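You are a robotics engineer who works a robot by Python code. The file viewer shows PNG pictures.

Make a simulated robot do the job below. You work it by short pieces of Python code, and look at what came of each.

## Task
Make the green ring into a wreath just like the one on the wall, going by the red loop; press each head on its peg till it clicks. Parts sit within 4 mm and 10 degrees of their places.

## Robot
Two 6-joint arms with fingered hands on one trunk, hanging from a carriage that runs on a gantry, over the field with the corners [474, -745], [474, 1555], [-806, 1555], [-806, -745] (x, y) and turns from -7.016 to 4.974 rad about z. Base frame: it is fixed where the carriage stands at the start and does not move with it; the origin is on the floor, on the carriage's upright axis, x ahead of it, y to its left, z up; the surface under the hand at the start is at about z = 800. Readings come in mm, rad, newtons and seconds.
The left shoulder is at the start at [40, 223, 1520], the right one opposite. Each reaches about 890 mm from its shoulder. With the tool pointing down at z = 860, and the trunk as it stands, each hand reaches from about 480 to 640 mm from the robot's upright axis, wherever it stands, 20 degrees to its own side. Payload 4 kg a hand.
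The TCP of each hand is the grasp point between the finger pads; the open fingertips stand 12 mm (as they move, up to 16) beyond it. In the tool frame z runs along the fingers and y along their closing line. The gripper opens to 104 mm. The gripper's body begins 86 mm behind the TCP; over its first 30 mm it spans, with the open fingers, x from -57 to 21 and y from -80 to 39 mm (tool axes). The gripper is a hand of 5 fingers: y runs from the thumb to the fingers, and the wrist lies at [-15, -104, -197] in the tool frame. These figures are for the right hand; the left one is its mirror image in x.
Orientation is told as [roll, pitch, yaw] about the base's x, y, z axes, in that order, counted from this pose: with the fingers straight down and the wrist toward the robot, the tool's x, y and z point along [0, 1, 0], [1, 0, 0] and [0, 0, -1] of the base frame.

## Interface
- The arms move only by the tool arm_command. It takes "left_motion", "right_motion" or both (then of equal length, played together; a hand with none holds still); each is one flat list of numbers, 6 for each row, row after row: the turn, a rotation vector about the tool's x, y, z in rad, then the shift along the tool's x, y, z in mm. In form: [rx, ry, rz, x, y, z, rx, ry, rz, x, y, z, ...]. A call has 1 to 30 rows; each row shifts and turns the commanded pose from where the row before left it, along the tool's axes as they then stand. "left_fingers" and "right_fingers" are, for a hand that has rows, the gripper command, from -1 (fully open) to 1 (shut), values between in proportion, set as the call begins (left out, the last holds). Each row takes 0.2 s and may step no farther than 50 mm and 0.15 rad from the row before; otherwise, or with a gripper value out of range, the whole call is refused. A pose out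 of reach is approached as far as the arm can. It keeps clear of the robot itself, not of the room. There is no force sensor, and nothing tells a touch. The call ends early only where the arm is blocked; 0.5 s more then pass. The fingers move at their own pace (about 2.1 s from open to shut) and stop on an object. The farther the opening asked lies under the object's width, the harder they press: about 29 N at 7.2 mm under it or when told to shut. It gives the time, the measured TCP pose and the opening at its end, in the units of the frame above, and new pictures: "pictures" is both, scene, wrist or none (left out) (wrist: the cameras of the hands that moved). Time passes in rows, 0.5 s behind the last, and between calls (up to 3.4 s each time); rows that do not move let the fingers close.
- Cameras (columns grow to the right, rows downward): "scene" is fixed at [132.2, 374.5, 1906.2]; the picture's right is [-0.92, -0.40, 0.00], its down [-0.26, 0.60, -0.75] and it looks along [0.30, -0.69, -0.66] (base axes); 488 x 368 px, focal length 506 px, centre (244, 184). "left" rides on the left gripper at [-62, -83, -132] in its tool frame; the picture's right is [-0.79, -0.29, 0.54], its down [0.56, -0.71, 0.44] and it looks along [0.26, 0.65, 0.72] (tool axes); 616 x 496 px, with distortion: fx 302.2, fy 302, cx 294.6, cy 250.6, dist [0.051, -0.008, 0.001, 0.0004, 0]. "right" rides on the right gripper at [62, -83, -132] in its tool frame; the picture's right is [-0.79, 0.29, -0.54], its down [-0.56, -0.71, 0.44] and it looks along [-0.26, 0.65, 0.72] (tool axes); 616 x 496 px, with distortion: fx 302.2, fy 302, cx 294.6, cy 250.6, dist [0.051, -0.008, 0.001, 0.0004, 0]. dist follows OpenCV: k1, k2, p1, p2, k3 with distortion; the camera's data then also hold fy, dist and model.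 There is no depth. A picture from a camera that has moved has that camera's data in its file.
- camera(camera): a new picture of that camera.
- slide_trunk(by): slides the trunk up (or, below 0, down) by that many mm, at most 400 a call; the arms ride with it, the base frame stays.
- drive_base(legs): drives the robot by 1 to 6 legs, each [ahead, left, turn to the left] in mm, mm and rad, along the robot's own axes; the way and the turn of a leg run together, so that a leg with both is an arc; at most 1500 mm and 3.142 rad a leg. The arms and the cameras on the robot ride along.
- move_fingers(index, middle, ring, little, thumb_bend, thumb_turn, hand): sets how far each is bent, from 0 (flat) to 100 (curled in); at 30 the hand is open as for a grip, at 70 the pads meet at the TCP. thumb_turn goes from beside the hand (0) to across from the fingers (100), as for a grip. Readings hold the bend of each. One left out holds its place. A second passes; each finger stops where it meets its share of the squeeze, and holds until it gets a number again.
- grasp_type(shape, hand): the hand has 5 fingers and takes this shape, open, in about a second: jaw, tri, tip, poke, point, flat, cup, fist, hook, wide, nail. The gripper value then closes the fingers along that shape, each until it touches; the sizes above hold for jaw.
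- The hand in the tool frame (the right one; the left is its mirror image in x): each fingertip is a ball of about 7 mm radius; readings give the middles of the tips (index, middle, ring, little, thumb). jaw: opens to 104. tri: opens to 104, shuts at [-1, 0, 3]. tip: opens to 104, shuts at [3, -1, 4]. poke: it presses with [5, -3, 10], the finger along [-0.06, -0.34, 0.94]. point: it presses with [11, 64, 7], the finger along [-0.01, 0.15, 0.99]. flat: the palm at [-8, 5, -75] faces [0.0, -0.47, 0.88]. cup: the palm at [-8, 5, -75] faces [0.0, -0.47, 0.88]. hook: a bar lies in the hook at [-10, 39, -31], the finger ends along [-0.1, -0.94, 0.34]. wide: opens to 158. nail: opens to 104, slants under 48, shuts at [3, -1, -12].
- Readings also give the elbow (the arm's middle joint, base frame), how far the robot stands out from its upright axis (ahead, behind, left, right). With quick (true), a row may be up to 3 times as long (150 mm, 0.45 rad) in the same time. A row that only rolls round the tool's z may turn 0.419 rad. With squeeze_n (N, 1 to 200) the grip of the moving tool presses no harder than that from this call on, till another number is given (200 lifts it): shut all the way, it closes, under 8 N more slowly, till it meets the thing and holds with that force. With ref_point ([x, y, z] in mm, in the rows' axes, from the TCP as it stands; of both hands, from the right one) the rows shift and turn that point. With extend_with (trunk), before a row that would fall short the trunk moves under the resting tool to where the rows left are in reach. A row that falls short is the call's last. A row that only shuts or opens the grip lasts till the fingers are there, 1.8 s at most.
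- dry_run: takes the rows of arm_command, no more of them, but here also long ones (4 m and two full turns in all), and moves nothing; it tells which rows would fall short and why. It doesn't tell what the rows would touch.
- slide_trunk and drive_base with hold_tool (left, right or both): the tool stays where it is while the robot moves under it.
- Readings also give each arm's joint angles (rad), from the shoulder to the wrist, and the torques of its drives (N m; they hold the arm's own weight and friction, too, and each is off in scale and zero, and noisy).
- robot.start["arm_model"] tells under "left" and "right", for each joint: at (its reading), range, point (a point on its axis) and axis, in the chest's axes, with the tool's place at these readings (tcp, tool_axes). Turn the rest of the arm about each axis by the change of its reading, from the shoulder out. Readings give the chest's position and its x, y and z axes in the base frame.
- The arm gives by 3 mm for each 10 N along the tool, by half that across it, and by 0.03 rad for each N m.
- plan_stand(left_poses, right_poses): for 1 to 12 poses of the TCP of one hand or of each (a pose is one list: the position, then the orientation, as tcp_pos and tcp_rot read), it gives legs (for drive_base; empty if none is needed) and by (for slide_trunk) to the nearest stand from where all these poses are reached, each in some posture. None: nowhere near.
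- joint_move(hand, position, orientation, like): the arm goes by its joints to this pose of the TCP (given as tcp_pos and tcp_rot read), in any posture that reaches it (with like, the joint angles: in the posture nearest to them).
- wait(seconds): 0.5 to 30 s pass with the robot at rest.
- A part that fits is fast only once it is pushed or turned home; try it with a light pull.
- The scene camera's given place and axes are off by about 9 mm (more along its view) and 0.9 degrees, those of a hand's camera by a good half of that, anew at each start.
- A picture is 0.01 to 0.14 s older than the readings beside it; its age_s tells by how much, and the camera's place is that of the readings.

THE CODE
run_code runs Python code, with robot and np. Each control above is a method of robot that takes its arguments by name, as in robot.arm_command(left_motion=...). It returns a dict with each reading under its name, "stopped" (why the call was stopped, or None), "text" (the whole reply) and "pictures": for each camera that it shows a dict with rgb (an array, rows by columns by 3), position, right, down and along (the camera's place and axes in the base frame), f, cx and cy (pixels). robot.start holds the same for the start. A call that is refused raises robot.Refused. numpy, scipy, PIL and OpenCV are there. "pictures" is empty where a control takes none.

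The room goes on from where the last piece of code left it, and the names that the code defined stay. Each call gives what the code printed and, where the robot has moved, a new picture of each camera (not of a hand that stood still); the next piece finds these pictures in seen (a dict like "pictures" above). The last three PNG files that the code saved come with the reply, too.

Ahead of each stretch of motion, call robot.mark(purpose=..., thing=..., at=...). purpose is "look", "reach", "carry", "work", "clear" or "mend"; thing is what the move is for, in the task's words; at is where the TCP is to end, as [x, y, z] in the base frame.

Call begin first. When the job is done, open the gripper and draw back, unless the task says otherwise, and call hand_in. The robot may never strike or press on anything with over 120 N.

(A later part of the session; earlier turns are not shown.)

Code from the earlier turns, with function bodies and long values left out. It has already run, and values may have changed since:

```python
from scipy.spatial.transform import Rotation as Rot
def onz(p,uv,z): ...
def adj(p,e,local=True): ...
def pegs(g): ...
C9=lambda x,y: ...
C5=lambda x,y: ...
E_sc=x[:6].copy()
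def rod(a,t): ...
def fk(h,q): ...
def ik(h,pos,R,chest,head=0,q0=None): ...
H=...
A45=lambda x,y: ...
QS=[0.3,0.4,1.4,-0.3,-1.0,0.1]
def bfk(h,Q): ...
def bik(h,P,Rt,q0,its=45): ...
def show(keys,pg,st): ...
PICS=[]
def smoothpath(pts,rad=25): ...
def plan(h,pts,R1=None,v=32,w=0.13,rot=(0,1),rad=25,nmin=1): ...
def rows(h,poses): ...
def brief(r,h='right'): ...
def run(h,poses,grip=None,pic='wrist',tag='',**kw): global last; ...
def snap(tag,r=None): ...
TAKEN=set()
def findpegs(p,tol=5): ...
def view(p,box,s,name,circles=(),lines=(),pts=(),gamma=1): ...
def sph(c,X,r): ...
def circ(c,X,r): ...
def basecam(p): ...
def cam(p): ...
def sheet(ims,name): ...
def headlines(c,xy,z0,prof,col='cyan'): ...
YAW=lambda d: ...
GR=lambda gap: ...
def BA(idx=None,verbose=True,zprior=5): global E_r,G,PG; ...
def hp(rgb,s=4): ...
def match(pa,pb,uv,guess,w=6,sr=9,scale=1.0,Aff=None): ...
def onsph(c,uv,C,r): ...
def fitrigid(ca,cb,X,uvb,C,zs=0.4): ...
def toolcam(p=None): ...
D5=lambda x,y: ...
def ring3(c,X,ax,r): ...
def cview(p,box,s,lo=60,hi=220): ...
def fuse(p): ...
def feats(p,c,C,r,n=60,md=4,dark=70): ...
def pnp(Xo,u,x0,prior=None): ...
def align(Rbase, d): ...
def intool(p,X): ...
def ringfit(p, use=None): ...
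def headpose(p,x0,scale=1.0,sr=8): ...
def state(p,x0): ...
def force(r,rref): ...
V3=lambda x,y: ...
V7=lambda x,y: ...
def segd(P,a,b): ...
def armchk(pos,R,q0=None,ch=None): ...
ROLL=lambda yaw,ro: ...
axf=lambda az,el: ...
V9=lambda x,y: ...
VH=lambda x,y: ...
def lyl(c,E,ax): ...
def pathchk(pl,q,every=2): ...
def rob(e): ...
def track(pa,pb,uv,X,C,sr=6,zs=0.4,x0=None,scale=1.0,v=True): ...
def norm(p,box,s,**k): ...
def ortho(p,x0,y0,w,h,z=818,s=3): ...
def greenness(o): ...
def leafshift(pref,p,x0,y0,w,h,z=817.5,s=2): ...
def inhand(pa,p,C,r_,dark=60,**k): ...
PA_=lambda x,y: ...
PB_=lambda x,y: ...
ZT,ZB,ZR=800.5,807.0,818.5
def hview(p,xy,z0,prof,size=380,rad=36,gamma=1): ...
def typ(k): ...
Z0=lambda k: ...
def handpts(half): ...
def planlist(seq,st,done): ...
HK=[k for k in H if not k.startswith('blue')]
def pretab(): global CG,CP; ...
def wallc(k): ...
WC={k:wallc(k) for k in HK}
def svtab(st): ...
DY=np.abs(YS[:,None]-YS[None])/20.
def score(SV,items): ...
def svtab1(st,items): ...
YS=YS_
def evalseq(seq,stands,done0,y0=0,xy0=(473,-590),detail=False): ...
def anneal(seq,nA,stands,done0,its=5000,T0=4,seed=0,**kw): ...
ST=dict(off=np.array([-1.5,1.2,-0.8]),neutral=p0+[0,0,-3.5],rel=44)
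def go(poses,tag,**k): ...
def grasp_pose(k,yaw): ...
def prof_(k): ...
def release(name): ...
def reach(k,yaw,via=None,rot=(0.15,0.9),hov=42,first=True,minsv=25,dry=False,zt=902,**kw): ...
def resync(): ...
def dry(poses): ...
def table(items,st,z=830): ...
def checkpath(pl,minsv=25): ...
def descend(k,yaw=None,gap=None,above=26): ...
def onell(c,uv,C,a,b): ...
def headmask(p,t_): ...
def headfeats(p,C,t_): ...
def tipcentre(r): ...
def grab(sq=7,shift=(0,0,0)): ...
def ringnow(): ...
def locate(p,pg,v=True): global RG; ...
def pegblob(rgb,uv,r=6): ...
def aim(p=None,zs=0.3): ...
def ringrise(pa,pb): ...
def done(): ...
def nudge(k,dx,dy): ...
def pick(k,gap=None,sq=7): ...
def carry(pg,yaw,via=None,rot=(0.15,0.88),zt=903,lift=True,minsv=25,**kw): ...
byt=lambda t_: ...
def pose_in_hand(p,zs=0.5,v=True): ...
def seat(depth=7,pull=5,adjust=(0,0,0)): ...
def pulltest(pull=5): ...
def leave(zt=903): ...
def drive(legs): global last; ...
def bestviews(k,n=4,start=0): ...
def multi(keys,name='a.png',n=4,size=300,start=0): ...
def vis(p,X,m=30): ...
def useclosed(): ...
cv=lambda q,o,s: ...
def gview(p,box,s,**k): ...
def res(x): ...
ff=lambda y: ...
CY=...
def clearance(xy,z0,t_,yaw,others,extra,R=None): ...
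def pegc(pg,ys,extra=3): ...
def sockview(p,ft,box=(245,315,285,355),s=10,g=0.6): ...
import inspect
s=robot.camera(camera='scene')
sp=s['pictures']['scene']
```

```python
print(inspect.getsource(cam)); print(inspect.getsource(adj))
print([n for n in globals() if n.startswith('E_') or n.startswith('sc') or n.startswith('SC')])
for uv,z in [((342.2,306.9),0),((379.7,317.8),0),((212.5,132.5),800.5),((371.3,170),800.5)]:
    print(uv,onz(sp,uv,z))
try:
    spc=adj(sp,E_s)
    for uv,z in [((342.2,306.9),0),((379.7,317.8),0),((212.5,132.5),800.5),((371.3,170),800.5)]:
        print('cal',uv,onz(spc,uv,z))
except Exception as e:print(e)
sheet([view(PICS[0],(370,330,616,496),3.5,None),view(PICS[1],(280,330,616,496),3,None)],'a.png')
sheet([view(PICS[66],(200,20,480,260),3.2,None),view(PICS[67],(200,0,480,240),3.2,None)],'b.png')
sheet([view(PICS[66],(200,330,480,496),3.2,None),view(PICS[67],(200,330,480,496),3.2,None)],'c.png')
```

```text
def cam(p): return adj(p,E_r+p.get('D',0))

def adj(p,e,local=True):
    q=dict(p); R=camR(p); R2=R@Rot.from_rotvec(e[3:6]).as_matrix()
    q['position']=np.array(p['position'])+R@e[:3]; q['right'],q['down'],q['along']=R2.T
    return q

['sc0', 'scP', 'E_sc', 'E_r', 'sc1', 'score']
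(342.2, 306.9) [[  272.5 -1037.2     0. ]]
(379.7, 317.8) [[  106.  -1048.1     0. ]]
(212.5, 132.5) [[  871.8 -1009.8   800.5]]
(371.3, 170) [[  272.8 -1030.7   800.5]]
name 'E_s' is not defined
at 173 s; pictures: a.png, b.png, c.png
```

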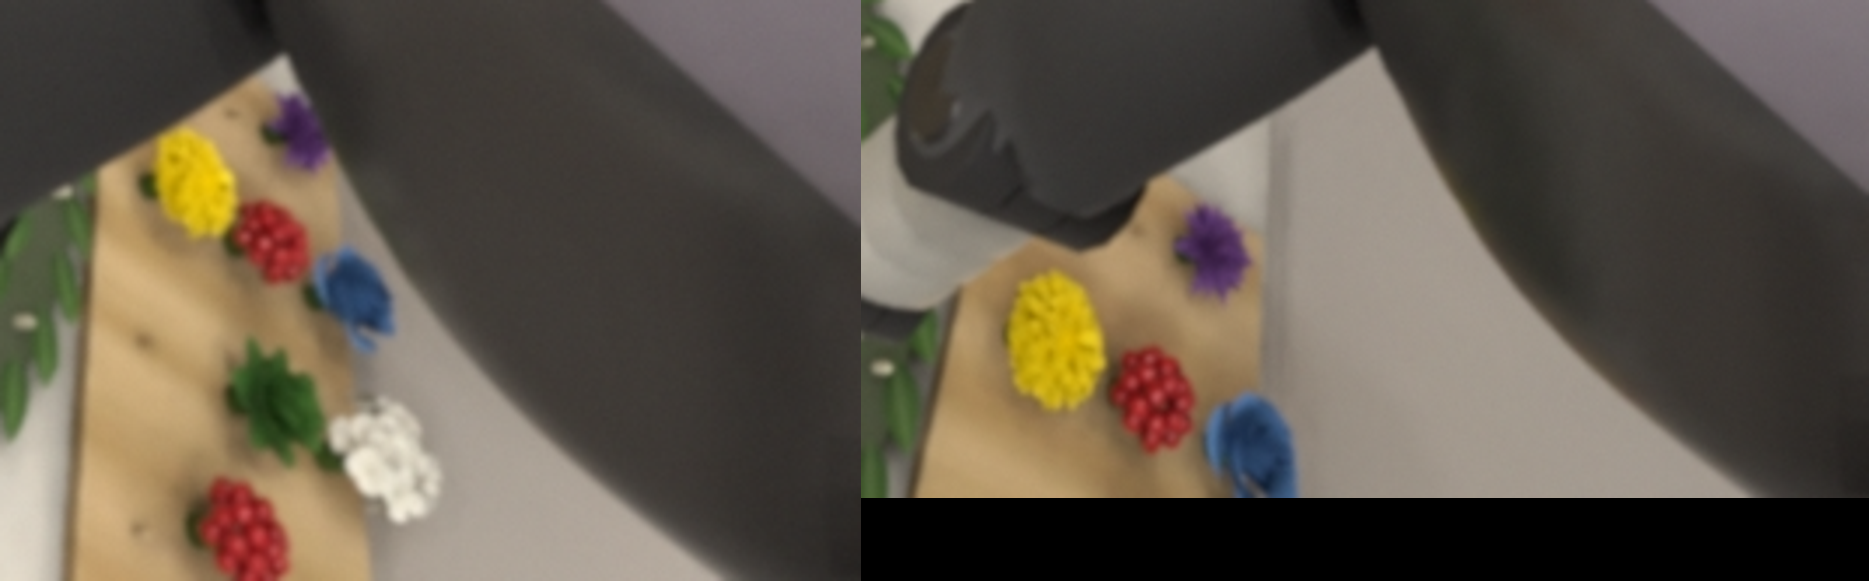

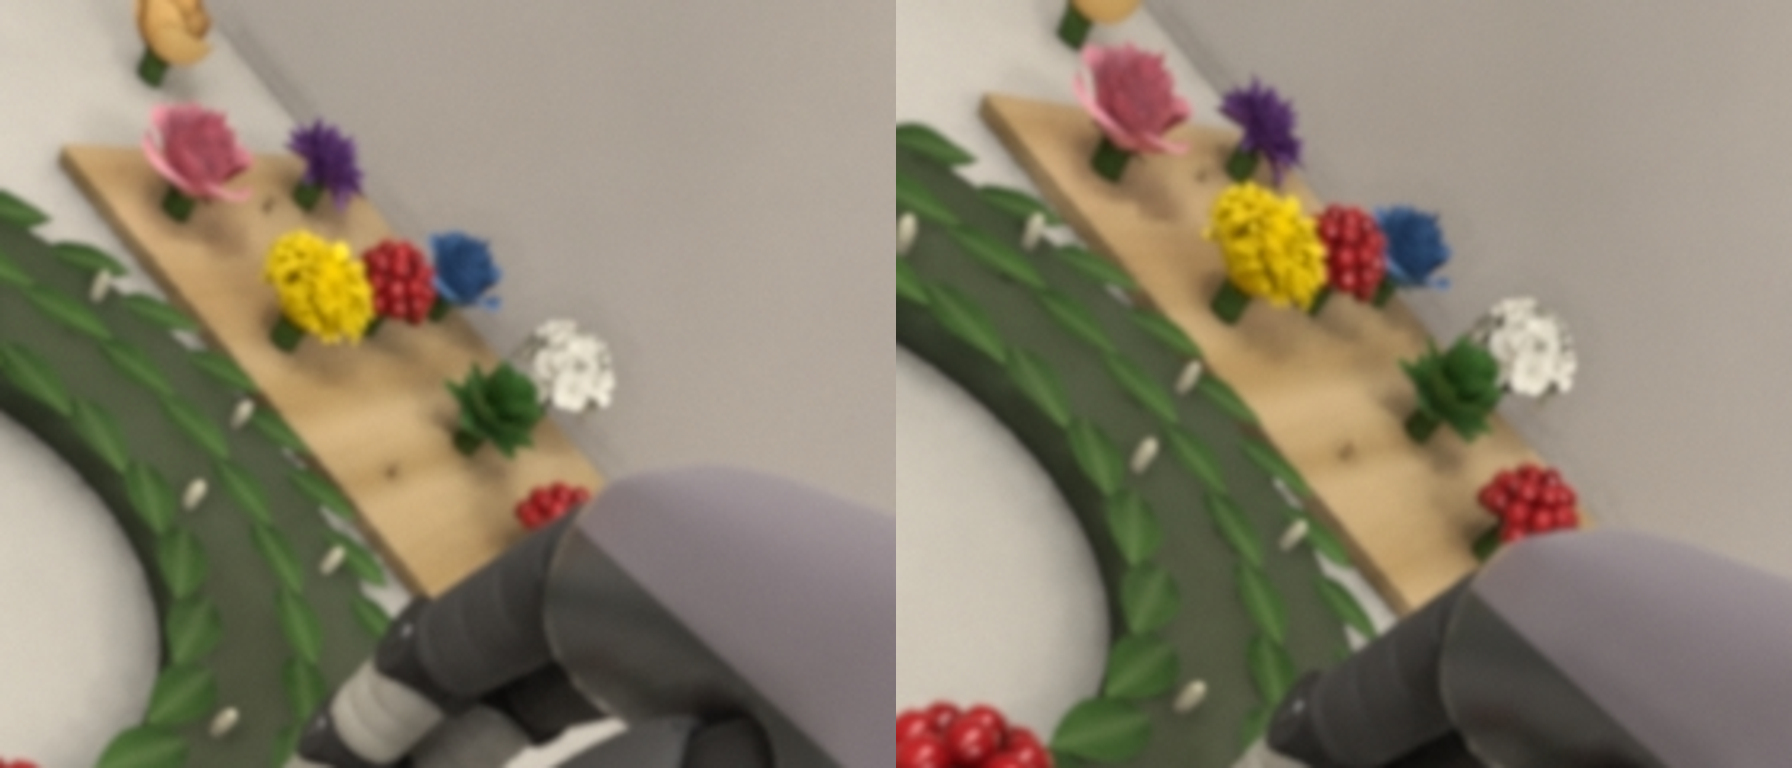

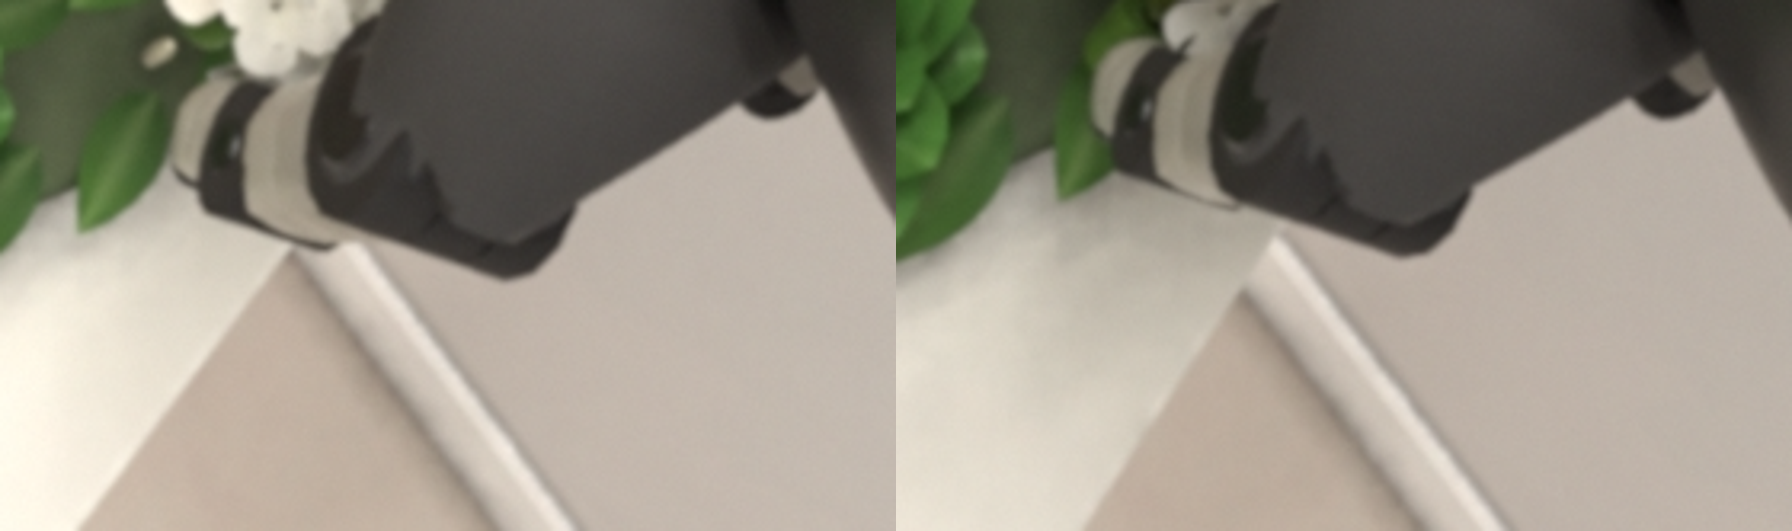

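```python
spc=adj(sp,E_sc)
for uv,z in [((342.2,306.9),0),((379.7,317.8),0),((212.5,132.5),800.5),((371.3,170),800.5)]: print('scene cal',uv,onz(spc,uv,z))
f66=lambda x,y,x0=200,y0=330,s=3.2,o=0:((x-o)/s+x0-.5,y/s+y0-.5)
c66,c67=cam(PICS[66]),cam(PICS[67])
for q in[(297,262),(500,530)]:print('floor66',onz(c66,f66(*q),0))
for q in[(1245,292),(1425,530)]:print('floor67',onz(c67,f66(*q,o=896),0))
for z in(80,100,120):print('top',z,onz(c66,f66(357,243),z),onz(c66,f66(580,530),z))
print('front edge',onz(c66,f66(290,250),ZT),onz(c66,f66(80,528),ZT))
c1=cam(PICS[1]);c0=cam(PICS[0])
print('table edge',onz(c1,(417-.5,370),ZT),onz(c1,(415-.5,405),ZT),onz(c66,f66(212,28,200,20),ZT),onz(c66,f66(290,125,200,20),ZT))
print('board',onz(c1,(413,408),ZB),onz(c1,(413,458),ZB),onz(c0,(370+372/3.5,330+570/3.5),ZB),onz(c66,f66(610,480,200,20),ZB),onz(c66,f66(490,350,200,20),ZB),onz(c66,f66(62,146,200,20),ZB))
# sockets: near foot edge midpoints
S66={'orC':(150,80),'pink3':(176,213),'purple2':(303,204),'yellow2':(284,343),'green3':(465,448),'red2':(371,331),'blue2':(436,314)}
S67={'orC':(1071,41),'pink3':(1108,173),'purple2':(1239,173),'yellow2':(1226,314),'green3':(1418,435),'red3':(1485,552),'red2':(1316,306),'blue2':(1381,300)}
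for k in S67:
    print(k,H[k],[np.round(onz(c,uv,Z0(k)+1.5)[0,:2],1) for c,uv in ([(c66,f66(*S66[k],200,20))] if k in S66 else [])+[(c67,f66(*S67[k],200,0,o=896))]])
print('white sock',onz(c0,(370+328/3.5-.5,330+460/3.5-.5),ZB+3),'green',onz(c0,(370+235/3.5-.5,330+400/3.5-.5),ZB+3),'red3',onz(c0,(370+198/3.5-.5,330+527/3.5-.5),ZB+3),'yellow',onz(c0,(370+152/3.5-.5,330+186/3.5-.5),ZB+3))
```

```text
scene cal (342.2, 306.9) [[  307.2 -1073.8     0. ]]
scene cal (379.7, 317.8) [[  139.  -1082.3     0. ]]
scene cal (212.5, 132.5) [[  911.1 -1061.6   800.5]]
scene cal (371.3, 170) [[  294.2 -1067.7   800.5]]
floor66 [[   15.8 -1079.7     0. ]]
floor66 [[ -319.8 -1085.      0. ]]
floor67 [[  -36.9 -1081.8     0. ]]
floor67 [[ -324.1 -1082.9    -0. ]]
top 80 [[    5.  -1104.1    80. ]] [[ -343.5 -1112.3    80. ]]
top 100 [[   12.6 -1092.3   100. ]] [[ -328.4 -1100.3   100. ]]
top 120 [[   20.3 -1080.4   120. ]] [[ -313.2 -1088.3   120. ]]
front edge [[ 294.  -662.9  800.5]] [[ 294.1 -598.4  800.5]]
table edge [[  718.  -1071.6   800.5]] [[  652.5 -1068.8   800.5]] [[  744.9 -1063.9   800.5]] [[  674.1 -1062.4   800.5]]
board [[  642.3 -1057.6   807. ]] [[  569.5 -1060.6   807. ]] [[  425.9 -1063.6   807. ]] [[  411.2 -1069.5   807. ]] [[  505.2 -1059.7   807. ]] [[ 641.  -867.6  807. ]]
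orC (696, -964) [array([ 694.2, -968.6]), array([ 693.3, -967.3])]
pink3 (603, -899) [array([ 603.7, -900.1]), array([ 603. , -900.4])]
purple2 (607, -993) [array([ 608.1, -996.8]), array([  610.4, -1001.4])]
yellow2 (532, -901) [array([ 531.6, -901.3]), array([ 531.1, -901.1])]
green3 (455, -955) [array([ 458.1, -965.1]), array([ 457.7, -965.8])]
red3 (398, -928) [array([ 399. , -940.9])]
red2 (530, -960) [array([ 529.5, -967.5]), array([ 531.1, -971.6])]
blue2 (530, -1025) [array([  532.2, -1033.6]), array([  531.1, -1035.1])]
white sock [[  459.7 -1030.6   810. ]] green [[ 460.  -963.2  810. ]] red3 [[ 401.3 -937.2  810. ]] yellow [[ 534.2 -902.5  810. ]]
at 173 s; pictures: none, as the robot has not moved
```

```python
H.update(orC=(694,-968),pink3=(603.3,-900.3),purple2=(609,-999),yellow2=(532,-901.5),green3=(458.5,-964.5),red3=(400,-939),red2=(530.5,-968),blue2=(531.5,-1034),white2=(460,-1033),greenL=(759,-861))
multi(['greenL','orC','purple2','green3','white2'],'a.png',size=260)
def sview(p,keys,box,s,name):
    L=[]
    for k in keys:
        for (dz,r_),col in zip(prof_(k),['cyan','lime','red']):L.append((circ(p,[*H[k],Z0(k)+dz],r_),col))
    return view(p,box,s,name,lines=L)
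sview(spc,['greenL','orC','pink3','purple2','yellow2','red2','white2','green3','red3','orD','blue2'],(210,135,380,200),10,'b.png')
print(HK, YS, 'WC' in globals(), {k:np.round(v) for k,v in WC.items()} ,CY, QS)
```

```text
greenL [78, 69, 74, 68]
orC [66, 69, 74, 68]
purple2 [72, 69, 75, 66]
green3 [67, 0, 66, 73]
white2 [67, 0, 66, 73]
['pinkA', 'pinkB', 'green1', 'green2', 'yellow1', 'purple1', 'white1', 'red1', 'orA', 'greenL', 'orC', 'pink3', 'orD', 'purple2', 'yellow2', 'red2', 'white2', 'green3', 'red3'] [-110 -105 -100  -95  -90  -85  -80  -75  -70  -65  -60  -55  -50  -45  -40  -35  -30  -25  -20  -15  -10   -5    0    5   10   15   20   25   30   35   40
   45   50   55   60   65   70   75   80   85   90   95  100  105  110] True {'pinkA': array([664., 663., 663., 663., 663., 663., 663., 663., 664., 665., 666., 669., 669., 667., 666., 665., 665., 665., 665., 666., 667., 668., 662., 653., 645.,
       636., 628., 620., 612., 605., 599., 593., 588., 584., 580., 577., 575., 573., 572., 572., 573., 575., 578., 581., 585.]), 'pinkB': array([601., 600., 600., 600., 600., 600., 599., 600., 600., 602., 603., 605., 606., 604., 603., 602., 601., 601., 602., 602., 604., 605., 599., 590., 581.,
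       573., 564., 557., 549., 542., 536., 530., 525., 520., 517., 514., 511., 510., 509., 509., 510., 512., 514., 518., 522.]), 'green1': array([601., 601., 600., 600., 601., 600., 600., 600., 601., 602., 603., 605., 604., 603., 601., 600., 600., 600., 600., 601., 602., 604., 598., 589., 580.,
       571., 563., 555., 548., 541., 534., 529., 523., 519., 515., 512., 510., 508., 508., 508., 509., 510., 513., 516., 520.]), 'green2': array([602., 601., 600., 600., 601., 600., 600., 600., 601., 602., 604., 606., 605., 603., 601., 601., 600., 600., 600., 601., 602., 604., 598., 589., 580.,
       571., 563., 555., 548., 541., 534., 529., 523., 519., 515., 512., 510., 508., 508., 508., 509., 511., 513., 516., 520.]), 'yellow1': array([588., 587., 587., 587., 588., 587., 587., 587., 588., 589., 590., 592., 591., 589., 588., 587., 587., 587., 587., 588., 589., 591., 584., 575., 567.,
       558., 550., 542., 535., 528., 521., 515., 510., 506., 502., 499., 497., 495., 494., 495., 496., 497., 500., 503., 507.]), 'purple1': array([540., 539., 538., 538., 539., 538., 538., 538., 539., 540., 541., 543., 542., 540., 538., 538., 537., 537., 537., 538., 539., 541., 535., 526., 517.,
       508., 500., 492., 485., 478., 471., 466., 460., 456., 452., 449., 447., 445., 445., 445., 446., 448., 450., 453., 457.]), 'white1': array([539., 538., 537., 538., 538., 537., 537., 537., 538., 539., 541., 543., 542., 540., 539., 538., 538., 538., 538., 539., 540., 542., 535., 526., 518.,
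       509., 501., 493., 486., 479., 472., 466., 461., 457., 453., 450., 448., 446., 445., 446., 446., 448., 451., 454., 458.]), 'red1': array([690., 689., 689., 689., 690., 689., 689., 689., 689., 690., 692., 692., 690., 688., 687., 686., 685., 685., 685., 686., 687., 689., 683., 674., 665.,
       657., 648., 640., 633., 626., 620., 614., 609., 604., 600., 597., 595., 594., 593., 593., 594., 596., 598., 601., 605.]), 'orA': array([589., 588., 588., 588., 588., 588., 587., 588., 588., 589., 590., 589., 587., 585., 584., 583., 583., 582., 583., 584., 585., 586., 580., 571., 562.,
       554., 546., 538., 530., 523., 517., 511., 506., 502., 498., 495., 492., 491., 490., 490., 491., 493., 496., 499., 503.]), 'greenL': array([159., 158., 157., 158., 158., 157., 157., 157., 158., 159., 161., 163., 162., 160., 159., 158., 157., 157., 157., 158., 159., 161., 155., 146., 137.,
       129., 120., 112., 105.,  98.,  92.,  86.,  81.,  76.,  72.,  69.,  67.,  66.,  65.,  65.,  66.,  68.,  70.,  73.,  77.]), 'orC': array([ 52.,  52.,  51.,  52.,  52.,  51.,  51.,  51.,  52.,  53.,  54.,  53.,  51.,  49.,  48.,  47.,  46.,  46.,  46.,  47.,  48.,  50.,  44.,  35.,  26.,
        18.,   9.,   1.,  -6., -13., -19., -25., -30., -35., -39., -42., -44., -45., -46., -46., -45., -43., -41., -38., -34.]), 'pink3': array([111., 110., 110., 110., 110., 109., 109., 109., 110., 111., 113., 115., 116., 114., 113., 112., 111., 111., 111., 112., 113., 115., 109., 100.,  91.,
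        83.,  74.,  66.,  59.,  52.,  46.,  40.,  35.,  30.,  26.,  23.,  21.,  20.,  19.,  19.,  20.,  22.,  24.,  27.,  31.]), 'orD': array([ 55.,  55.,  54.,  55.,  55.,  54.,  54.,  54.,  55.,  56.,  57.,  56.,  54.,  52.,  51.,  50.,  49.,  49.,  49.,  50.,  51.,  53.,  47.,  38.,  29.,
        21.,  12.,   4.,  -3., -10., -16., -22., -27., -32., -36., -39., -41., -42., -43., -43., -42., -40., -38., -35., -31.]), 'purple2': array([ 20.,  19.,  18.,  19.,  19.,  18.,  18.,  18.,  19.,  20.,  22.,  24.,  22.,  20.,  19.,  18.,  17.,  17.,  17.,  18.,  19.,  21.,  15.,   6.,  -3.,
       -11., -20., -28., -35., -42., -48., -54., -59., -64., -68., -71., -73., -74., -75., -75., -74., -72., -70., -67., -63.]), 'yellow2': array([111., 110., 109., 110., 110., 109., 109., 109., 110., 111., 113., 115., 114., 112., 111., 110., 109., 109., 109., 110., 111., 113., 107.,  98.,  89.,
        81.,  72.,  64.,  57.,  50.,  44.,  38.,  33.,  28.,  24.,  21.,  19.,  18.,  17.,  17.,  18.,  20.,  22.,  25.,  29.]), 'red2': array([ 55.,  54.,  54.,  54.,  54.,  54.,  54.,  54.,  54.,  55.,  57.,  57.,  55.,  53.,  52.,  51.,  50.,  50.,  50.,  51.,  52.,  54.,  48.,  39.,  30.,
        22.,  13.,   5.,  -2.,  -9., -15., -21., -26., -31., -35., -38., -40., -41., -42., -42., -41., -39., -37., -34., -30.]), 'white2': array([ -19.,  -20.,  -20.,  -20.,  -20.,  -20.,  -20.,  -20.,  -19.,  -18.,  -17.,  -15.,  -15.,  -17.,  -18.,   30.,   30.,   30.,   30.,   30.,   30.,
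         30.,   30.,   30.,   30.,   30.,  -57.,  -65.,  -72.,  -79.,  -85.,  -91.,  -96., -101., -105., -108., -110., -111., -112., -112., -111., -109.,
       -107., -104., -100.]), 'green3': array([ 57.,  56.,  55.,  56.,  56.,  55.,  55.,  55.,  56.,  57.,  59.,  61.,  60.,  58.,  57.,  56.,  55.,  55.,  55.,  56.,  57.,  59.,  53.,  44.,  35.,
        27.,  18.,  10.,   3.,  -4., -10., -16., -21., -26., -30., -33., -35., -36., -37., -37., -36., -34., -32., -29., -25.]), 'red3': array([ 87.,  86.,  86.,  86.,  86.,  86.,  86.,  86.,  86.,  87.,  89.,  89.,  87.,  85.,  84.,  83.,  82.,  82.,  82.,  83.,  84.,  86.,  80.,  71.,  62.,
        54.,  45.,  37.,  30.,  23.,  17.,  11.,   6.,   1.,  -3.,  -6.,  -8.,  -9., -10., -10.,  -9.,  -7.,  -5.,  -2.,   2.])} {'white': (23.3, 46), 'yellow': (23.3, 40), 'green': (23.3, 34), 'pink': (23.3, 34), 'blue': (23.3, 34), 'purple': (23.3, 31), 'red': (17.7, 39), 'orange': (17.7, 43)} [0.3, 0.4, 1.4, -0.3, -1.0, 0.1]
at 173 s; pictures: a.png, b.png
```

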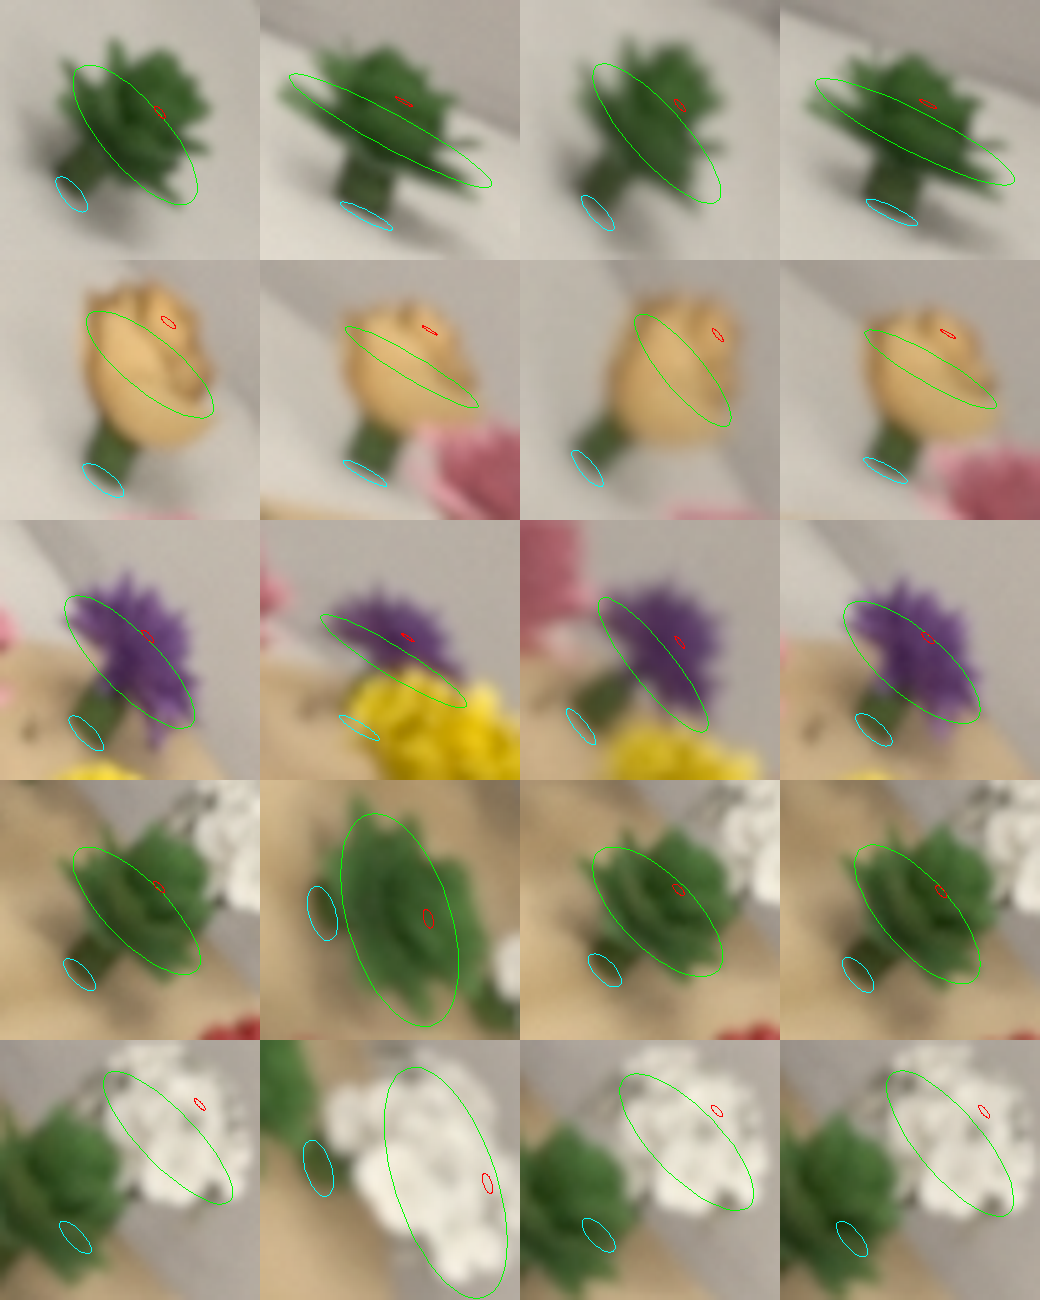

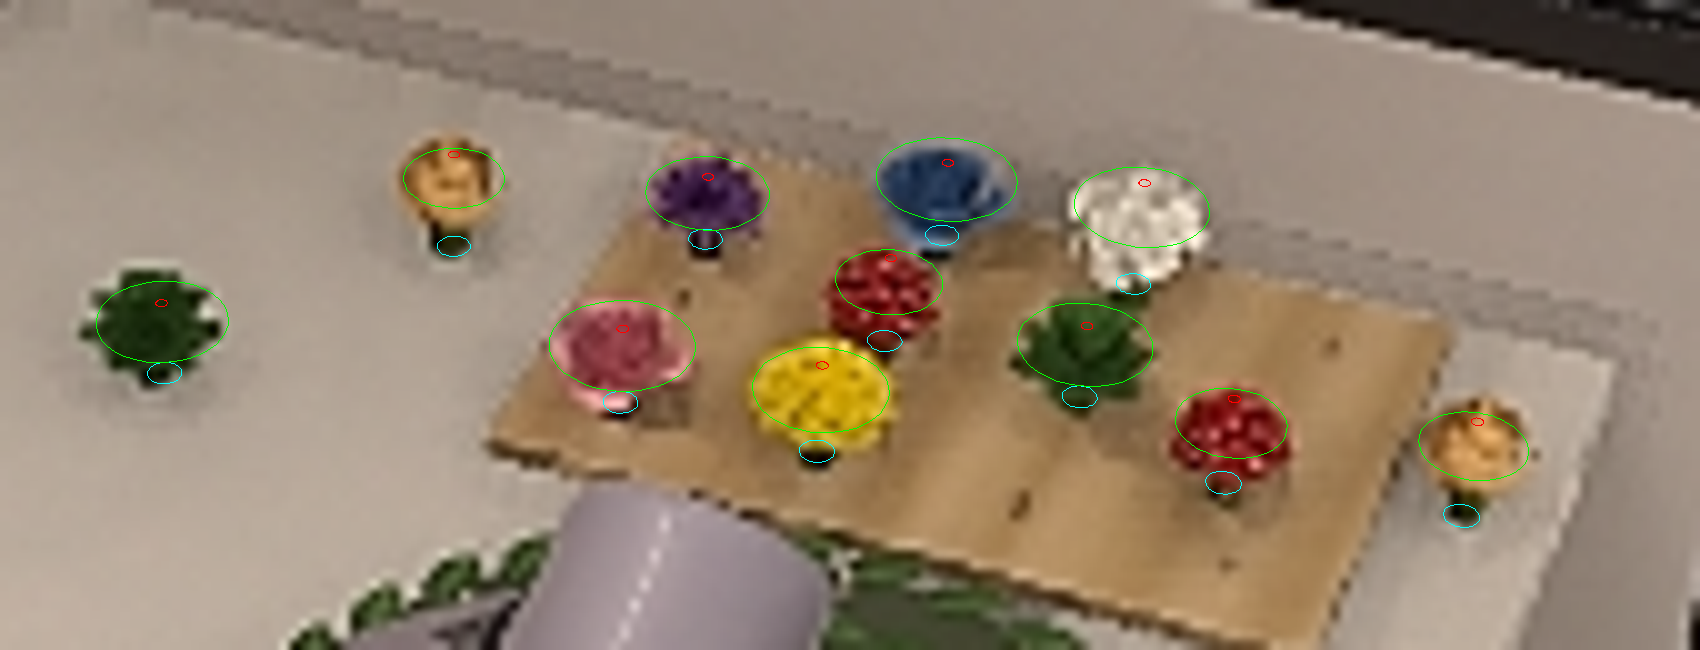

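```python
H.update(orD=(322,-969),greenL=(760,-858.5),purple2=(608.5,-999.5),white2=(460.5,-1032))
WALL=-1090
def bodypts(half):
    o=handpts(half).tolist()
    for x_ in(11,-10,-31,-48):
        for y_,z_ in((31,-62),(29,-85),(20,-110)):o.append([x_,y_,z_,10.5])
    for x_ in(-31,-48):o.append([x_,31,-40,10])
    o+=[[-40,-55,-110,20],[0,-60,-100,22],[-15,-104,-197,55],[-15,-70,-150,45],[62,-83,-132,28]]
    return np.array(o)
def wallc(xy,t_,R,extra=6):
    b=bodypts(CY[t_][0]+7+extra);W=(b[:,:3]-[-1,-1.5,0])@R.T;return (xy[1]+W[:,1]-b[:,3]-WALL).min()
for y in(-20,-35,-45,-55,-65,-75,-90):
    print(y,[(ro,round(wallc(H['white2'],'white',ROLL(y,ro))),round(clearance(H['white2'],ZB,'white',y,[(H['blue2'],ZB,'blue')],6,ROLL(y,ro)))) for ro in(0,-12,-18,-24)])
HH=dict(H);H.pop('orA');PG=ringnow()
WC={k:np.array([wallc(H[k],typ(k),YAW(y) if k!='white2' else ROLL(y,-18)) for y in YS]) for k in H}
pretab()
seq0=[('pinkB',7),('red2',14),('greenL',1),('orC',15),('green3',5),('white2',3),('red3',16),('pink3',2),('purple2',4),('yellow2',6),('orD',17)]
SA=svtab((49.7,-88.1,1385.7,0));done0=TAKEN|{20};res={}
import time;t0=time.time()
for st in[(140,-400,1386,0),(140,-400,1386,-0.25),(140,-470,1386,0),(140,-330,1386,-0.3),(140,-470,1386,-0.25)]:
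    SB=svtab(st);stands=[SA]+[SB]*21;c,s_=anneal(seq0,0,stands,done0,its=2500,y0=-42,xy0=(550,-601));res[st]=(c,s_,SB);print(st,round(c,1),evalseq(s_,stands,done0,y0=-42,xy0=(550,-601),detail=True)[1],round(time.time()-t0))
H['orA']=HH['orA']
```

```text
-20 [(0, -8, 0), (-12, 1, -2), (-18, 6, -2), (-24, 12, -3)]
-35 [(0, -10, 5), (-12, -1, 3), (-18, 3, 2), (-24, 8, 1)]
-45 [(0, -9, 11), (-12, -2, 9), (-18, 2, 9), (-24, 6, 8)]
-55 [(0, -6, 18), (-12, -1, 17), (-18, 1, 16), (-24, 3, 15)]
-65 [(0, -9, 24), (-12, -6, 25), (-18, -5, 24), (-24, -3, 24)]
-75 [(0, -11, 31), (-12, -9, 32), (-18, -8, 32), (-24, -7, 32)]
-90 [(0, -11, 41), (-12, -11, 42), (-18, -11, 42), (-24, -11, 43)]
(140, -400, 1386, 0) 98.7 [('pinkB', -40, 30, 84), (7, -40, 13, 70), ('red2', -25, 10, 63), (14, -25, 7, 87), ('greenL', -25, 30, 74), (1, 10, 9, 94), ('orC', -55, 30, 71), (15, -55, 30, 94), ('pink3', -55, 24, 97), (2, -55, 8, 96), ('white2', -50, 2, 35), (3, -40, 11, 92), ('red3', -90, 19, 54), (16, -90, 30, 97), ('green3', -90, 30, 69), (5, -90, 11, 87), ('purple2', -105, 21, 60), (4, -110, 9, 100), ('yellow2', -110, 30, 98), (6, -110, 16, 87), ('orD', -110, 30, 21), (17, -50, 4, 79)] 5
(140, -400, 1386, -0.25) 360.0 [('pinkB', -40, 30, 84), (7, -15, 30, 73), ('orD', -55, 30, 52), (17, 45, 10, 68), ('red3', 45, 13, 65), (14, 90, 0, 76), ('orC', 25, 10, 0), (15, 25, 25, 94), ('red2', 25, 10, 66), (16, 25, 12, 80), ('pink3', 35, 10, 57), (2, 35, 10, 98), ('greenL', 15, 30, 0), (1, 15, 12, 99), ('purple2', -15, 26, 64), (4, -15, 11, 91), ('yellow2', -20, 30, 91), (6, -20, 11, 76), ('white2', -35, 2, 78), (3, -40, 11, 88), ('green3', -75, 24, 100), (5, -75, 8, 93)] 9
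(140, -470, 1386, 0) 138.7 [('pinkB', -40, 30, 84), (7, 5, 30, 66), ('orC', 5, 26, 67), (15, 5, 30, 85), ('pink3', 35, 10, 78), (2, 35, 10, 88), ('red2', -25, 10, 75), (16, -35, 29, 82), ('orD', -90, 30, 44), (17, 45, 10, 57), ('greenL', 0, 30, 77), (1, 0, 20, 93), ('purple2', -15, 26, 75), (4, -15, 11, 79), ('yellow2', -20, 30, 81), (6, -20, 11, 74), ('white2', -60, -1, 56), (3, -40, 11, 90), ('green3', -70, 20, 73), (5, -70, 5, 86), ('red3', -70, 30, 64), (14, 90, 0, 98)] 13
(140, -330, 1386, -0.3) 490.2 [('pinkB', -45, 30, 84), (7, -45, 9, 81), ('orD', -55, 30, 61), (15, -55, 30, 87), ('pink3', -55, 24, 77), (2, -55, 8, 83), ('red2', -25, 10, 73), (16, -25, 22, 92), ('purple2', -25, 23, 0), (4, -15, 11, 91), ('orC', -15, 30, 0), (17, 45, 10, 74), ('red3', 45, 13, 55), (14, 90, 0, 46), ('greenL', 15, 30, 0), (1, 15, 12, 96), ('yellow2', -20, 30, 84), (6, -20, 11, 76), ('white2', -35, 2, 66), (3, -40, 11, 89), ('green3', -80, 27, 97), (5, -80, 11, 98)] 17
(140, -470, 1386, -0.25) 347.9 [('pinkB', -40, 30, 84), (7, 25, 19, 62), ('orC', -5, 30, 52), (15, 20, 30, 93), ('red2', 20, 10, 85), (16, 20, 12, 79), ('green3', 20, 11, 78), (5, -20, 13, 83), ('orD', -40, 30, 54), (17, 45, 10, 66), ('pink3', 35, 10, 84), (2, 35, 10, 103), ('purple2', 5, 12, 75), (4, 30, 9, 84), ('yellow2', 10, 30, 91), (6, 10, 6, 68), ('red3', -35, 30, 80), (14, -35, 13, 0), ('white2', -35, 2, 88), (3, -10, 5, 94), ('greenL', -15, 30, 27), (1, 70, -14, 82)] 21
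at 173 s; pictures: none, as the robot has not moved
```

```python
H.pop('orA');t0=time.time()
for i in (14,15,16,17):print(i,np.round(PG[i,:2]),{j:round(np.linalg.norm(PG[i]-PG[j])) for j in CG[i] if np.linalg.norm(PG[i]-PG[j])<90})
WC['white2']=WC['white2']+5
for st in[(140,-400,1386,0),(120,-400,1386,0),(140,-430,1386,0),(120,-440,1386,0),(150,-400,1386,-0.1),(140,-370,1386,0),(110,-470,1386,0.1),(150,-420,1350,-0.1)]:
    SB=svtab(st);stands=[SA]+[SB]*21;c,s_=min(anneal(seq0,0,stands,done0,its=2500,seed=sd,T0=8,y0=-42,xy0=(550,-601)) for sd in(1,2));res[st]=(c,s_,SB);print(st,round(c,1),evalseq(s_,stands,done0,y0=-42,xy0=(550,-601),detail=True)[1],round(time.time()-t0))
H['orA']=HH['orA']
```

```text
14 [ 588. -679.] {0: 52, 1: 52, 15: 85, 20: 85}
15 [ 553. -756.] {2: 52, 3: 52, 14: 85, 16: 85}
16 [ 471. -777.] {4: 52, 5: 52, 15: 85, 17: 85}
17 [ 403. -726.] {6: 52, 7: 52, 16: 85, 18: 85}
(140, -400, 1386, 0) 88.0 [('pinkB', -40, 30, 84), (7, -40, 13, 70), ('red2', -25, 10, 63), (14, -25, 7, 87), ('greenL', -25, 30, 74), (1, 10, 9, 94), ('orC', -55, 30, 71), (15, -55, 30, 94), ('pink3', -55, 24, 97), (2, -55, 8, 96), ('white2', -55, 5, 41), (3, -40, 11, 92), ('red3', -90, 19, 54), (16, -90, 30, 97), ('green3', -90, 30, 69), (5, -90, 11, 87), ('purple2', -105, 21, 60), (4, -110, 9, 100), ('yellow2', -110, 30, 98), (6, -110, 16, 87), ('orD', -110, 30, 21), (17, -50, 4, 79)] 6
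(120, -400, 1386, 0) 77.9 [('pinkB', -40, 30, 84), (7, -40, 13, 73), ('red2', -25, 10, 71), (14, -25, 7, 87), ('greenL', -25, 30, 53), (1, 10, 9, 94), ('orC', -45, 30, 61), (15, -55, 30, 95), ('pink3', -55, 24, 97), (2, -55, 8, 96), ('white2', -50, 7, 49), (3, -40, 11, 94), ('green3', -70, 20, 69), (5, -70, 30, 85), ('red3', -70, 24, 51), (16, -70, 10, 93), ('purple2', -95, 20, 61), (4, -110, 9, 104), ('yellow2', -110, 30, 100), (6, -110, 16, 90), ('orD', -110, 30, 33), (17, -50, 4, 81)] 12
(140, -430, 1386, 0) 107.8 [('pinkB', -40, 30, 84), (7, -15, 30, 71), ('orC', -15, 30, 68), (17, 45, 10, 55), ('red2', 25, 10, 50), (14, 90, 0, 99), ('pink3', 35, 10, 72), (2, 10, 30, 90), ('greenL', 10, 30, 56), (1, 10, 9, 95), ('yellow2', -20, 30, 77), (6, -20, 11, 65), ('red3', -110, 28, 64), (16, -110, 21, 104), ('orD', -110, 30, 34), (15, -110, 23, 112), ('purple2', -110, 20, 65), (4, -110, 11, 104), ('white2', -50, 7, 39), (3, -40, 11, 92), ('green3', -80, 27, 70), (5, -80, 11, 88)] 18
(120, -440, 1386, 0) 102.6 [('pinkB', -40, 30, 84), (7, -10, 30, 71), ('greenL', -10, 30, 64), (1, -10, 30, 90), ('orC', -10, 30, 61), (17, 45, 10, 58), ('yellow2', 45, 9, 71), (6, -20, 11, 71), ('red3', -105, 27, 70), (16, -105, 20, 107), ('purple2', -105, 21, 62), (4, -110, 11, 109), ('orD', -110, 30, 44), (15, -55, 30, 92), ('pink3', -55, 30, 97), (2, -55, 8, 94), ('white2', -50, 7, 54), (3, -40, 11, 92), ('green3', -75, 24, 75), (5, -75, 8, 90), ('red2', -35, 13, 83), (14, 90, 0, 97)] 24
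(150, -400, 1386, -0.1) 99.6 [('pinkB', -40, 30, 84), (7, -30, 20, 75), ('orD', -105, 30, 45), (15, -60, 30, 92), ('pink3', -60, 21, 96), (2, -60, 12, 94), ('greenL', -30, 30, 60), (1, -20, 14, 88), ('orC', -20, 30, 60), (17, 45, 10, 57), ('red2', 20, 10, 63), (16, -15, 16, 78), ('purple2', -15, 26, 67), (4, -15, 11, 79), ('yellow2', -20, 30, 85), (6, -20, 11, 64), ('white2', -40, 7, 57), (3, -40, 11, 92), ('green3', -75, 22, 80), (5, -75, 8, 89), ('red3', -75, 30, 65), (14, 90, 0, 95)] 30
(140, -370, 1386, 0) 202.0 [('pinkB', -45, 30, 84), (7, -45, 9, 74), ('orD', -90, 30, 0), (17, -90, 17, 88), ('red3', -90, 19, 48), (16, -90, 30, 94), ('orC', -55, 30, 56), (15, -55, 30, 95), ('pink3', -55, 24, 96), (2, -55, 8, 97), ('red2', -40, 9, 70), (14, -40, 15, 89), ('greenL', -30, 30, 61), (1, 10, 9, 92), ('purple2', -15, 26, 54), (4, -15, 11, 64), ('yellow2', -25, 30, 70), (6, -25, 8, 48), ('white2', -50, 7, 34), (3, -40, 11, 91), ('green3', -80, 27, 63), (5, -80, 11, 79)] 35
(110, -470, 1386, 0.1) 146.2 [('pinkB', -40, 30, 84), (7, 0, 30, 69), ('orC', 0, 28, 62), (17, 45, 10, 57), ('red2', -25, 10, 62), (16, -30, 22, 83), ('pink3', -30, 9, 92), (2, -30, 30, 91), ('greenL', -30, 30, 76), (1, -30, 12, 87), ('purple2', -30, 23, 79), (4, -15, 11, 75), ('yellow2', -20, 30, 74), (6, -20, 11, 73), ('orD', -100, 30, 35), (15, -100, 20, 113), ('white2', -80, -4, 55), (3, -40, 11, 93), ('green3', -75, 22, 65), (5, -75, 8, 88), ('red3', -75, 30, 56), (14, 90, 0, 100)] 41
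(150, -420, 1350, -0.1) 136.7 [('pinkB', -45, 30, 84), (2, -45, 30, 94), ('yellow2', -45, 11, 83), (6, -55, 30, 72), ('red3', -75, 9, 50), (16, -55, 30, 83), ('orD', -110, 30, 27), (17, -20, 11, 65), ('purple2', -20, 14, 81), (4, -15, 11, 67), ('greenL', -15, 30, 85), (1, -5, 19, 95), ('orC', -5, 30, 70), (15, 55, 9, 81), ('red2', 25, 10, 61), (14, 90, 0, 95), ('pink3', 50, 30, 73), (7, 50, 1, 34), ('white2', -50, 7, 39), (3, -40, 11, 91), ('green3', -80, 27, 69), (5, -80, 11, 85)] 47
at 173 s; pictures: none, as the robot has not moved
```

```python
H.pop('orA');_DY=DY.copy();DY=_DY*0.35
for st in[(120,-400,1386,0),(120,-420,1386,0),(115,-410,1386,-0.03)]:
    SB=svtab(st);stands=[SA]+[SB]*21
    for s_ in([('pinkB',7),('orD',17),('red2',14),('greenL',1),('orC',15),('white2',3),('pink3',2),('green3',5),('red3',16),('purple2',4),('yellow2',6)],
      [('pinkB',7),('orD',17),('red3',16),('green3',5),('white2',3),('orC',15),('red2',14),('greenL',1),('pink3',2),('purple2',4),('yellow2',6)],
      [('pinkB',7),('yellow2',6),('red2',14),('greenL',1),('orC',15),('white2',3),('pink3',2),('green3',5),('red3',16),('purple2',4),('orD',17)],
      ):
        print(st,evalseq(s_,stands,done0,y0=-42,xy0=(550,-601),detail=True))
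    c,s_=min(anneal(seq0,0,stands,done0,its=3000,seed=sd,T0=8,y0=-42,xy0=(550,-601)) for sd in(1,2));print('best',round(c,1),evalseq(s_,stands,done0,y0=-42,xy0=(550,-601),detail=True)[1])
H['orA']=HH['orA']
```

```text
(120, -400, 1386, 0) (np.float64(79.1272531078101), [('pinkB', -40, 30, 84), (7, -40, 13, 73), ('orD', -110, 30, 33), (17, 45, 10, 54), ('red2', -25, 10, 71), (14, -25, 7, 87), ('greenL', -25, 30, 53), (1, 10, 9, 94), ('orC', -35, 30, 62), (15, -50, 30, 93), ('white2', -50, 7, 49), (3, -40, 11, 94), ('pink3', -45, 20, 93), (2, -50, 5, 94), ('green3', -65, 16, 67), (5, -70, 21, 85), ('red3', -75, 30, 54), (16, -70, 10, 93), ('purple2', -95, 20, 61), (4, -110, 9, 104), ('yellow2', -105, 30, 100), (6, 10, 6, 38)])
(120, -400, 1386, 0) (np.float64(84.39960384249018), [('pinkB', -40, 30, 84), (7, -40, 13, 73), ('orD', -110, 30, 33), (17, 45, 10, 54), ('red3', -80, 13, 57), (16, -80, 30, 96), ('green3', -40, 6, 48), (5, -45, 28, 76), ('white2', -50, 7, 49), (3, -50, 30, 95), ('orC', -45, 30, 61), (15, 20, 9, 82), ('red2', -20, 10, 66), (14, -25, 7, 87), ('greenL', -25, 30, 53), (1, 10, 9, 94), ('pink3', -45, 20, 93), (2, -50, 5, 94), ('purple2', -80, 18, 78), (4, -110, 9, 104), ('yellow2', -105, 30, 100), (6, 10, 6, 38)])
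(120, -400, 1386, 0) (np.float64(74.56524876085459), [('pinkB', -40, 30, 84), (7, -40, 13, 73), ('yellow2', -45, 11, 88), (6, -20, 11, 60), ('red2', -25, 10, 71), (14, -25, 7, 87), ('greenL', -25, 30, 53), (1, 10, 9, 94), ('orC', -45, 30, 61), (15, -50, 30, 93), ('white2', -50, 7, 49), (3, -40, 11, 94), ('pink3', -50, 27, 95), (2, -50, 5, 94), ('green3', -65, 16, 67), (5, -80, 11, 88), ('red3', -80, 23, 57), (16, -70, 10, 93), ('purple2', -95, 20, 61), (4, -110, 9, 104), ('orD', -110, 30, 33), (17, -50, 4, 81)])
best 67.9 [('pinkB', -40, 30, 84), (7, -40, 13, 73), ('orD', -110, 30, 33), (17, 45, 10, 54), ('red2', -25, 10, 71), (14, -25, 7, 87), ('greenL', -25, 30, 53), (1, 10, 9, 94), ('orC', -45, 30, 61), (15, -60, 30, 96), ('pink3', -60, 21, 98), (2, -60, 12, 97), ('white2', -50, 7, 49), (3, -40, 11, 94), ('yellow2', -35, 30, 85), (6, -20, 11, 60), ('red3', -95, 22, 62), (16, -95, 22, 102), ('purple2', -95, 20, 61), (4, -110, 11, 104), ('green3', -105, 30, 79), (5, -90, 11, 90)]
(120, -420, 1386, 0) (np.float64(94.48715611059836), [('pinkB', -40, 30, 84), (7, -25, 23, 75), ('orD', -110, 30, 39), (17, 45, 10, 57), ('red2', 25, 10, 57), (14, 90, 0, 93), ('greenL', -10, 30, 56), (1, 10, 9, 95), ('orC', -50, 30, 67), (15, -50, 30, 92), ('white2', -50, 7, 51), (3, -40, 11, 93), ('pink3', -50, 23, 96), (2, -50, 5, 93), ('green3', -60, 12, 67), (5, -70, 21, 87), ('red3', -70, 30, 56), (16, -70, 10, 93), ('purple2', -100, 21, 62), (4, -110, 9, 107), ('yellow2', -100, 30, 102), (6, 10, 6, 50)])
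(120, -420, 1386, 0) (np.float64(99.26346556769334), [('pinkB', -40, 30, 84), (7, -25, 23, 75), ('orD', -110, 30, 39), (17, 45, 10, 57), ('red3', -75, 9, 59), (16, -60, 27, 90), ('green3', -40, 6, 52), (5, -50, 25, 81), ('white2', -50, 7, 51), (3, -50, 30, 95), ('orC', -35, 30, 72), (15, 25, 10, 82), ('red2', 25, 10, 57), (14, 90, 0, 93), ('greenL', -10, 30, 56), (1, 10, 9, 95), ('pink3', -50, 23, 96), (2, -50, 5, 93), ('purple2', -100, 21, 62), (4, -110, 9, 107), ('yellow2', -100, 30, 102), (6, 10, 6, 50)])
(120, -420, 1386, 0) (np.float64(96.85024497679724), [('pinkB', -40, 30, 84), (7, -25, 23, 75), ('yellow2', -45, 11, 90), (6, -20, 11, 66), ('red2', -20, 9, 71), (14, -10, 0, 90), ('greenL', -10, 30, 56), (1, 10, 9, 95), ('orC', -45, 30, 71), (15, -50, 30, 92), ('white2', -50, 7, 51), (3, -40, 11, 93), ('pink3', -45, 30, 94), (2, -50, 5, 93), ('green3', -80, 22, 75), (5, -80, 11, 90), ('red3', -80, 23, 61), (16, -70, 10, 93), ('purple2', -100, 21, 62), (4, -110, 9, 107), ('orD', -110, 30, 39), (17, 110, 4, 68)])
best 85.8 [('pinkB', -40, 30, 84), (7, -25, 23, 75), ('red3', -110, 28, 68), (16, -110, 30, 107), ('orD', -110, 30, 39), (15, -110, 29, 108), ('pink3', -90, 15, 96), (2, -70, 14, 100), ('greenL', -25, 30, 61), (1, -25, 13, 88), ('orC', -25, 30, 65), (17, 45, 10, 57), ('purple2', -15, 14, 65), (4, -15, 11, 77), ('yellow2', -20, 15, 82), (6, -20, 11, 66), ('white2', -50, 7, 51), (3, -40, 11, 93), ('green3', -80, 27, 75), (5, -80, 11, 90), ('red2', -35, 13, 81), (14, 90, 0, 93)]
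(115, -410, 1386, -0.03) (np.float64(94.09470929833128), [('pinkB', -40, 30, 84), (7, -30, 20, 75), ('orD', -110, 30, 45), (17, 45, 10, 58), ('red2', 25, 10, 60), (14, 90, 0, 87), ('greenL', -20, 30, 41), (1, 10, 9, 95), ('orC', -35, 30, 59), (15, -40, 30, 90), ('white2', -40, 7, 54), (3, -40, 11, 93), ('pink3', -50, 23, 94), (2, -50, 5, 92), ('green3', -60, 12, 74), (5, -70, 21, 89), ('red3', -70, 30, 62), (16, -70, 10, 94), ('purple2', -80, 18, 76), (4, -110, 9, 110), ('yellow2', -100, 30, 104), (6, 10, 6, 53)])
(115, -410, 1386, -0.03) (np.float64(98.53386637286877), [('pinkB', -40, 30, 84), (7, -30, 20, 75), ('orD', -110, 30, 45), (17, 45, 10, 58), ('red3', -75, 9, 64), (16, -60, 27, 91), ('green3', -40, 6, 62), (5, -40, 25, 79), ('white2', -40, 7, 54), (3, -40, 30, 93), ('orC', -35, 30, 59), (15, 25, 10, 85), ('red2', 25, 10, 60), (14, 90, 0, 87), ('greenL', -20, 30, 41), (1, 10, 9, 95), ('pink3', -50, 23, 94), (2, -50, 5, 92), ('purple2', -85, 18, 70), (4, -110, 9, 110), ('yellow2', -100, 30, 104), (6, 10, 6, 53)])
(115, -410, 1386, -0.03) (np.float64(97.16610848948027), [('pinkB', -40, 30, 84), (7, -30, 20, 75), ('yellow2', -45, 11, 93), (6, -20, 11, 67), ('red2', -20, 9, 72), (14, -10, 0, 90), ('greenL', -20, 30, 41), (1, 10, 9, 95), ('orC', -35, 30, 59), (15, -40, 30, 90), ('white2', -40, 7, 54), (3, -40, 11, 93), ('pink3', -45, 30, 93), (2, -50, 5, 92), ('green3', -80, 22, 80), (5, -80, 11, 92), ('red3', -80, 23, 66), (16, -70, 10, 94), ('purple2', -80, 18, 76), (4, -110, 9, 110), ('orD', -110, 30, 45), (17, 110, 4, 72)])
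best 85.9 [('pinkB', -40, 30, 84), (7, -30, 20, 75), ('orD', -110, 30, 45), (15, -110, 30, 104), ('pink3', -100, 13, 82), (2, -85, 10, 100), ('greenL', -25, 30, 41), (1, -30, 12, 86), ('orC', -30, 30, 57), (17, 45, 10, 58), ('red2', 25, 10, 60), (16, -15, 16, 80), ('purple2', -15, 26, 64), (4, -15, 11, 81), ('yellow2', -20, 30, 85), (6, -20, 11, 67), ('white2', -40, 7, 54), (3, -40, 11, 93), ('green3', -80, 22, 80), (5, -80, 11, 92), ('red3', -80, 30, 66), (14, 90, 0, 87)]
at 173 s; pictures: none, as the robot has not moved
```

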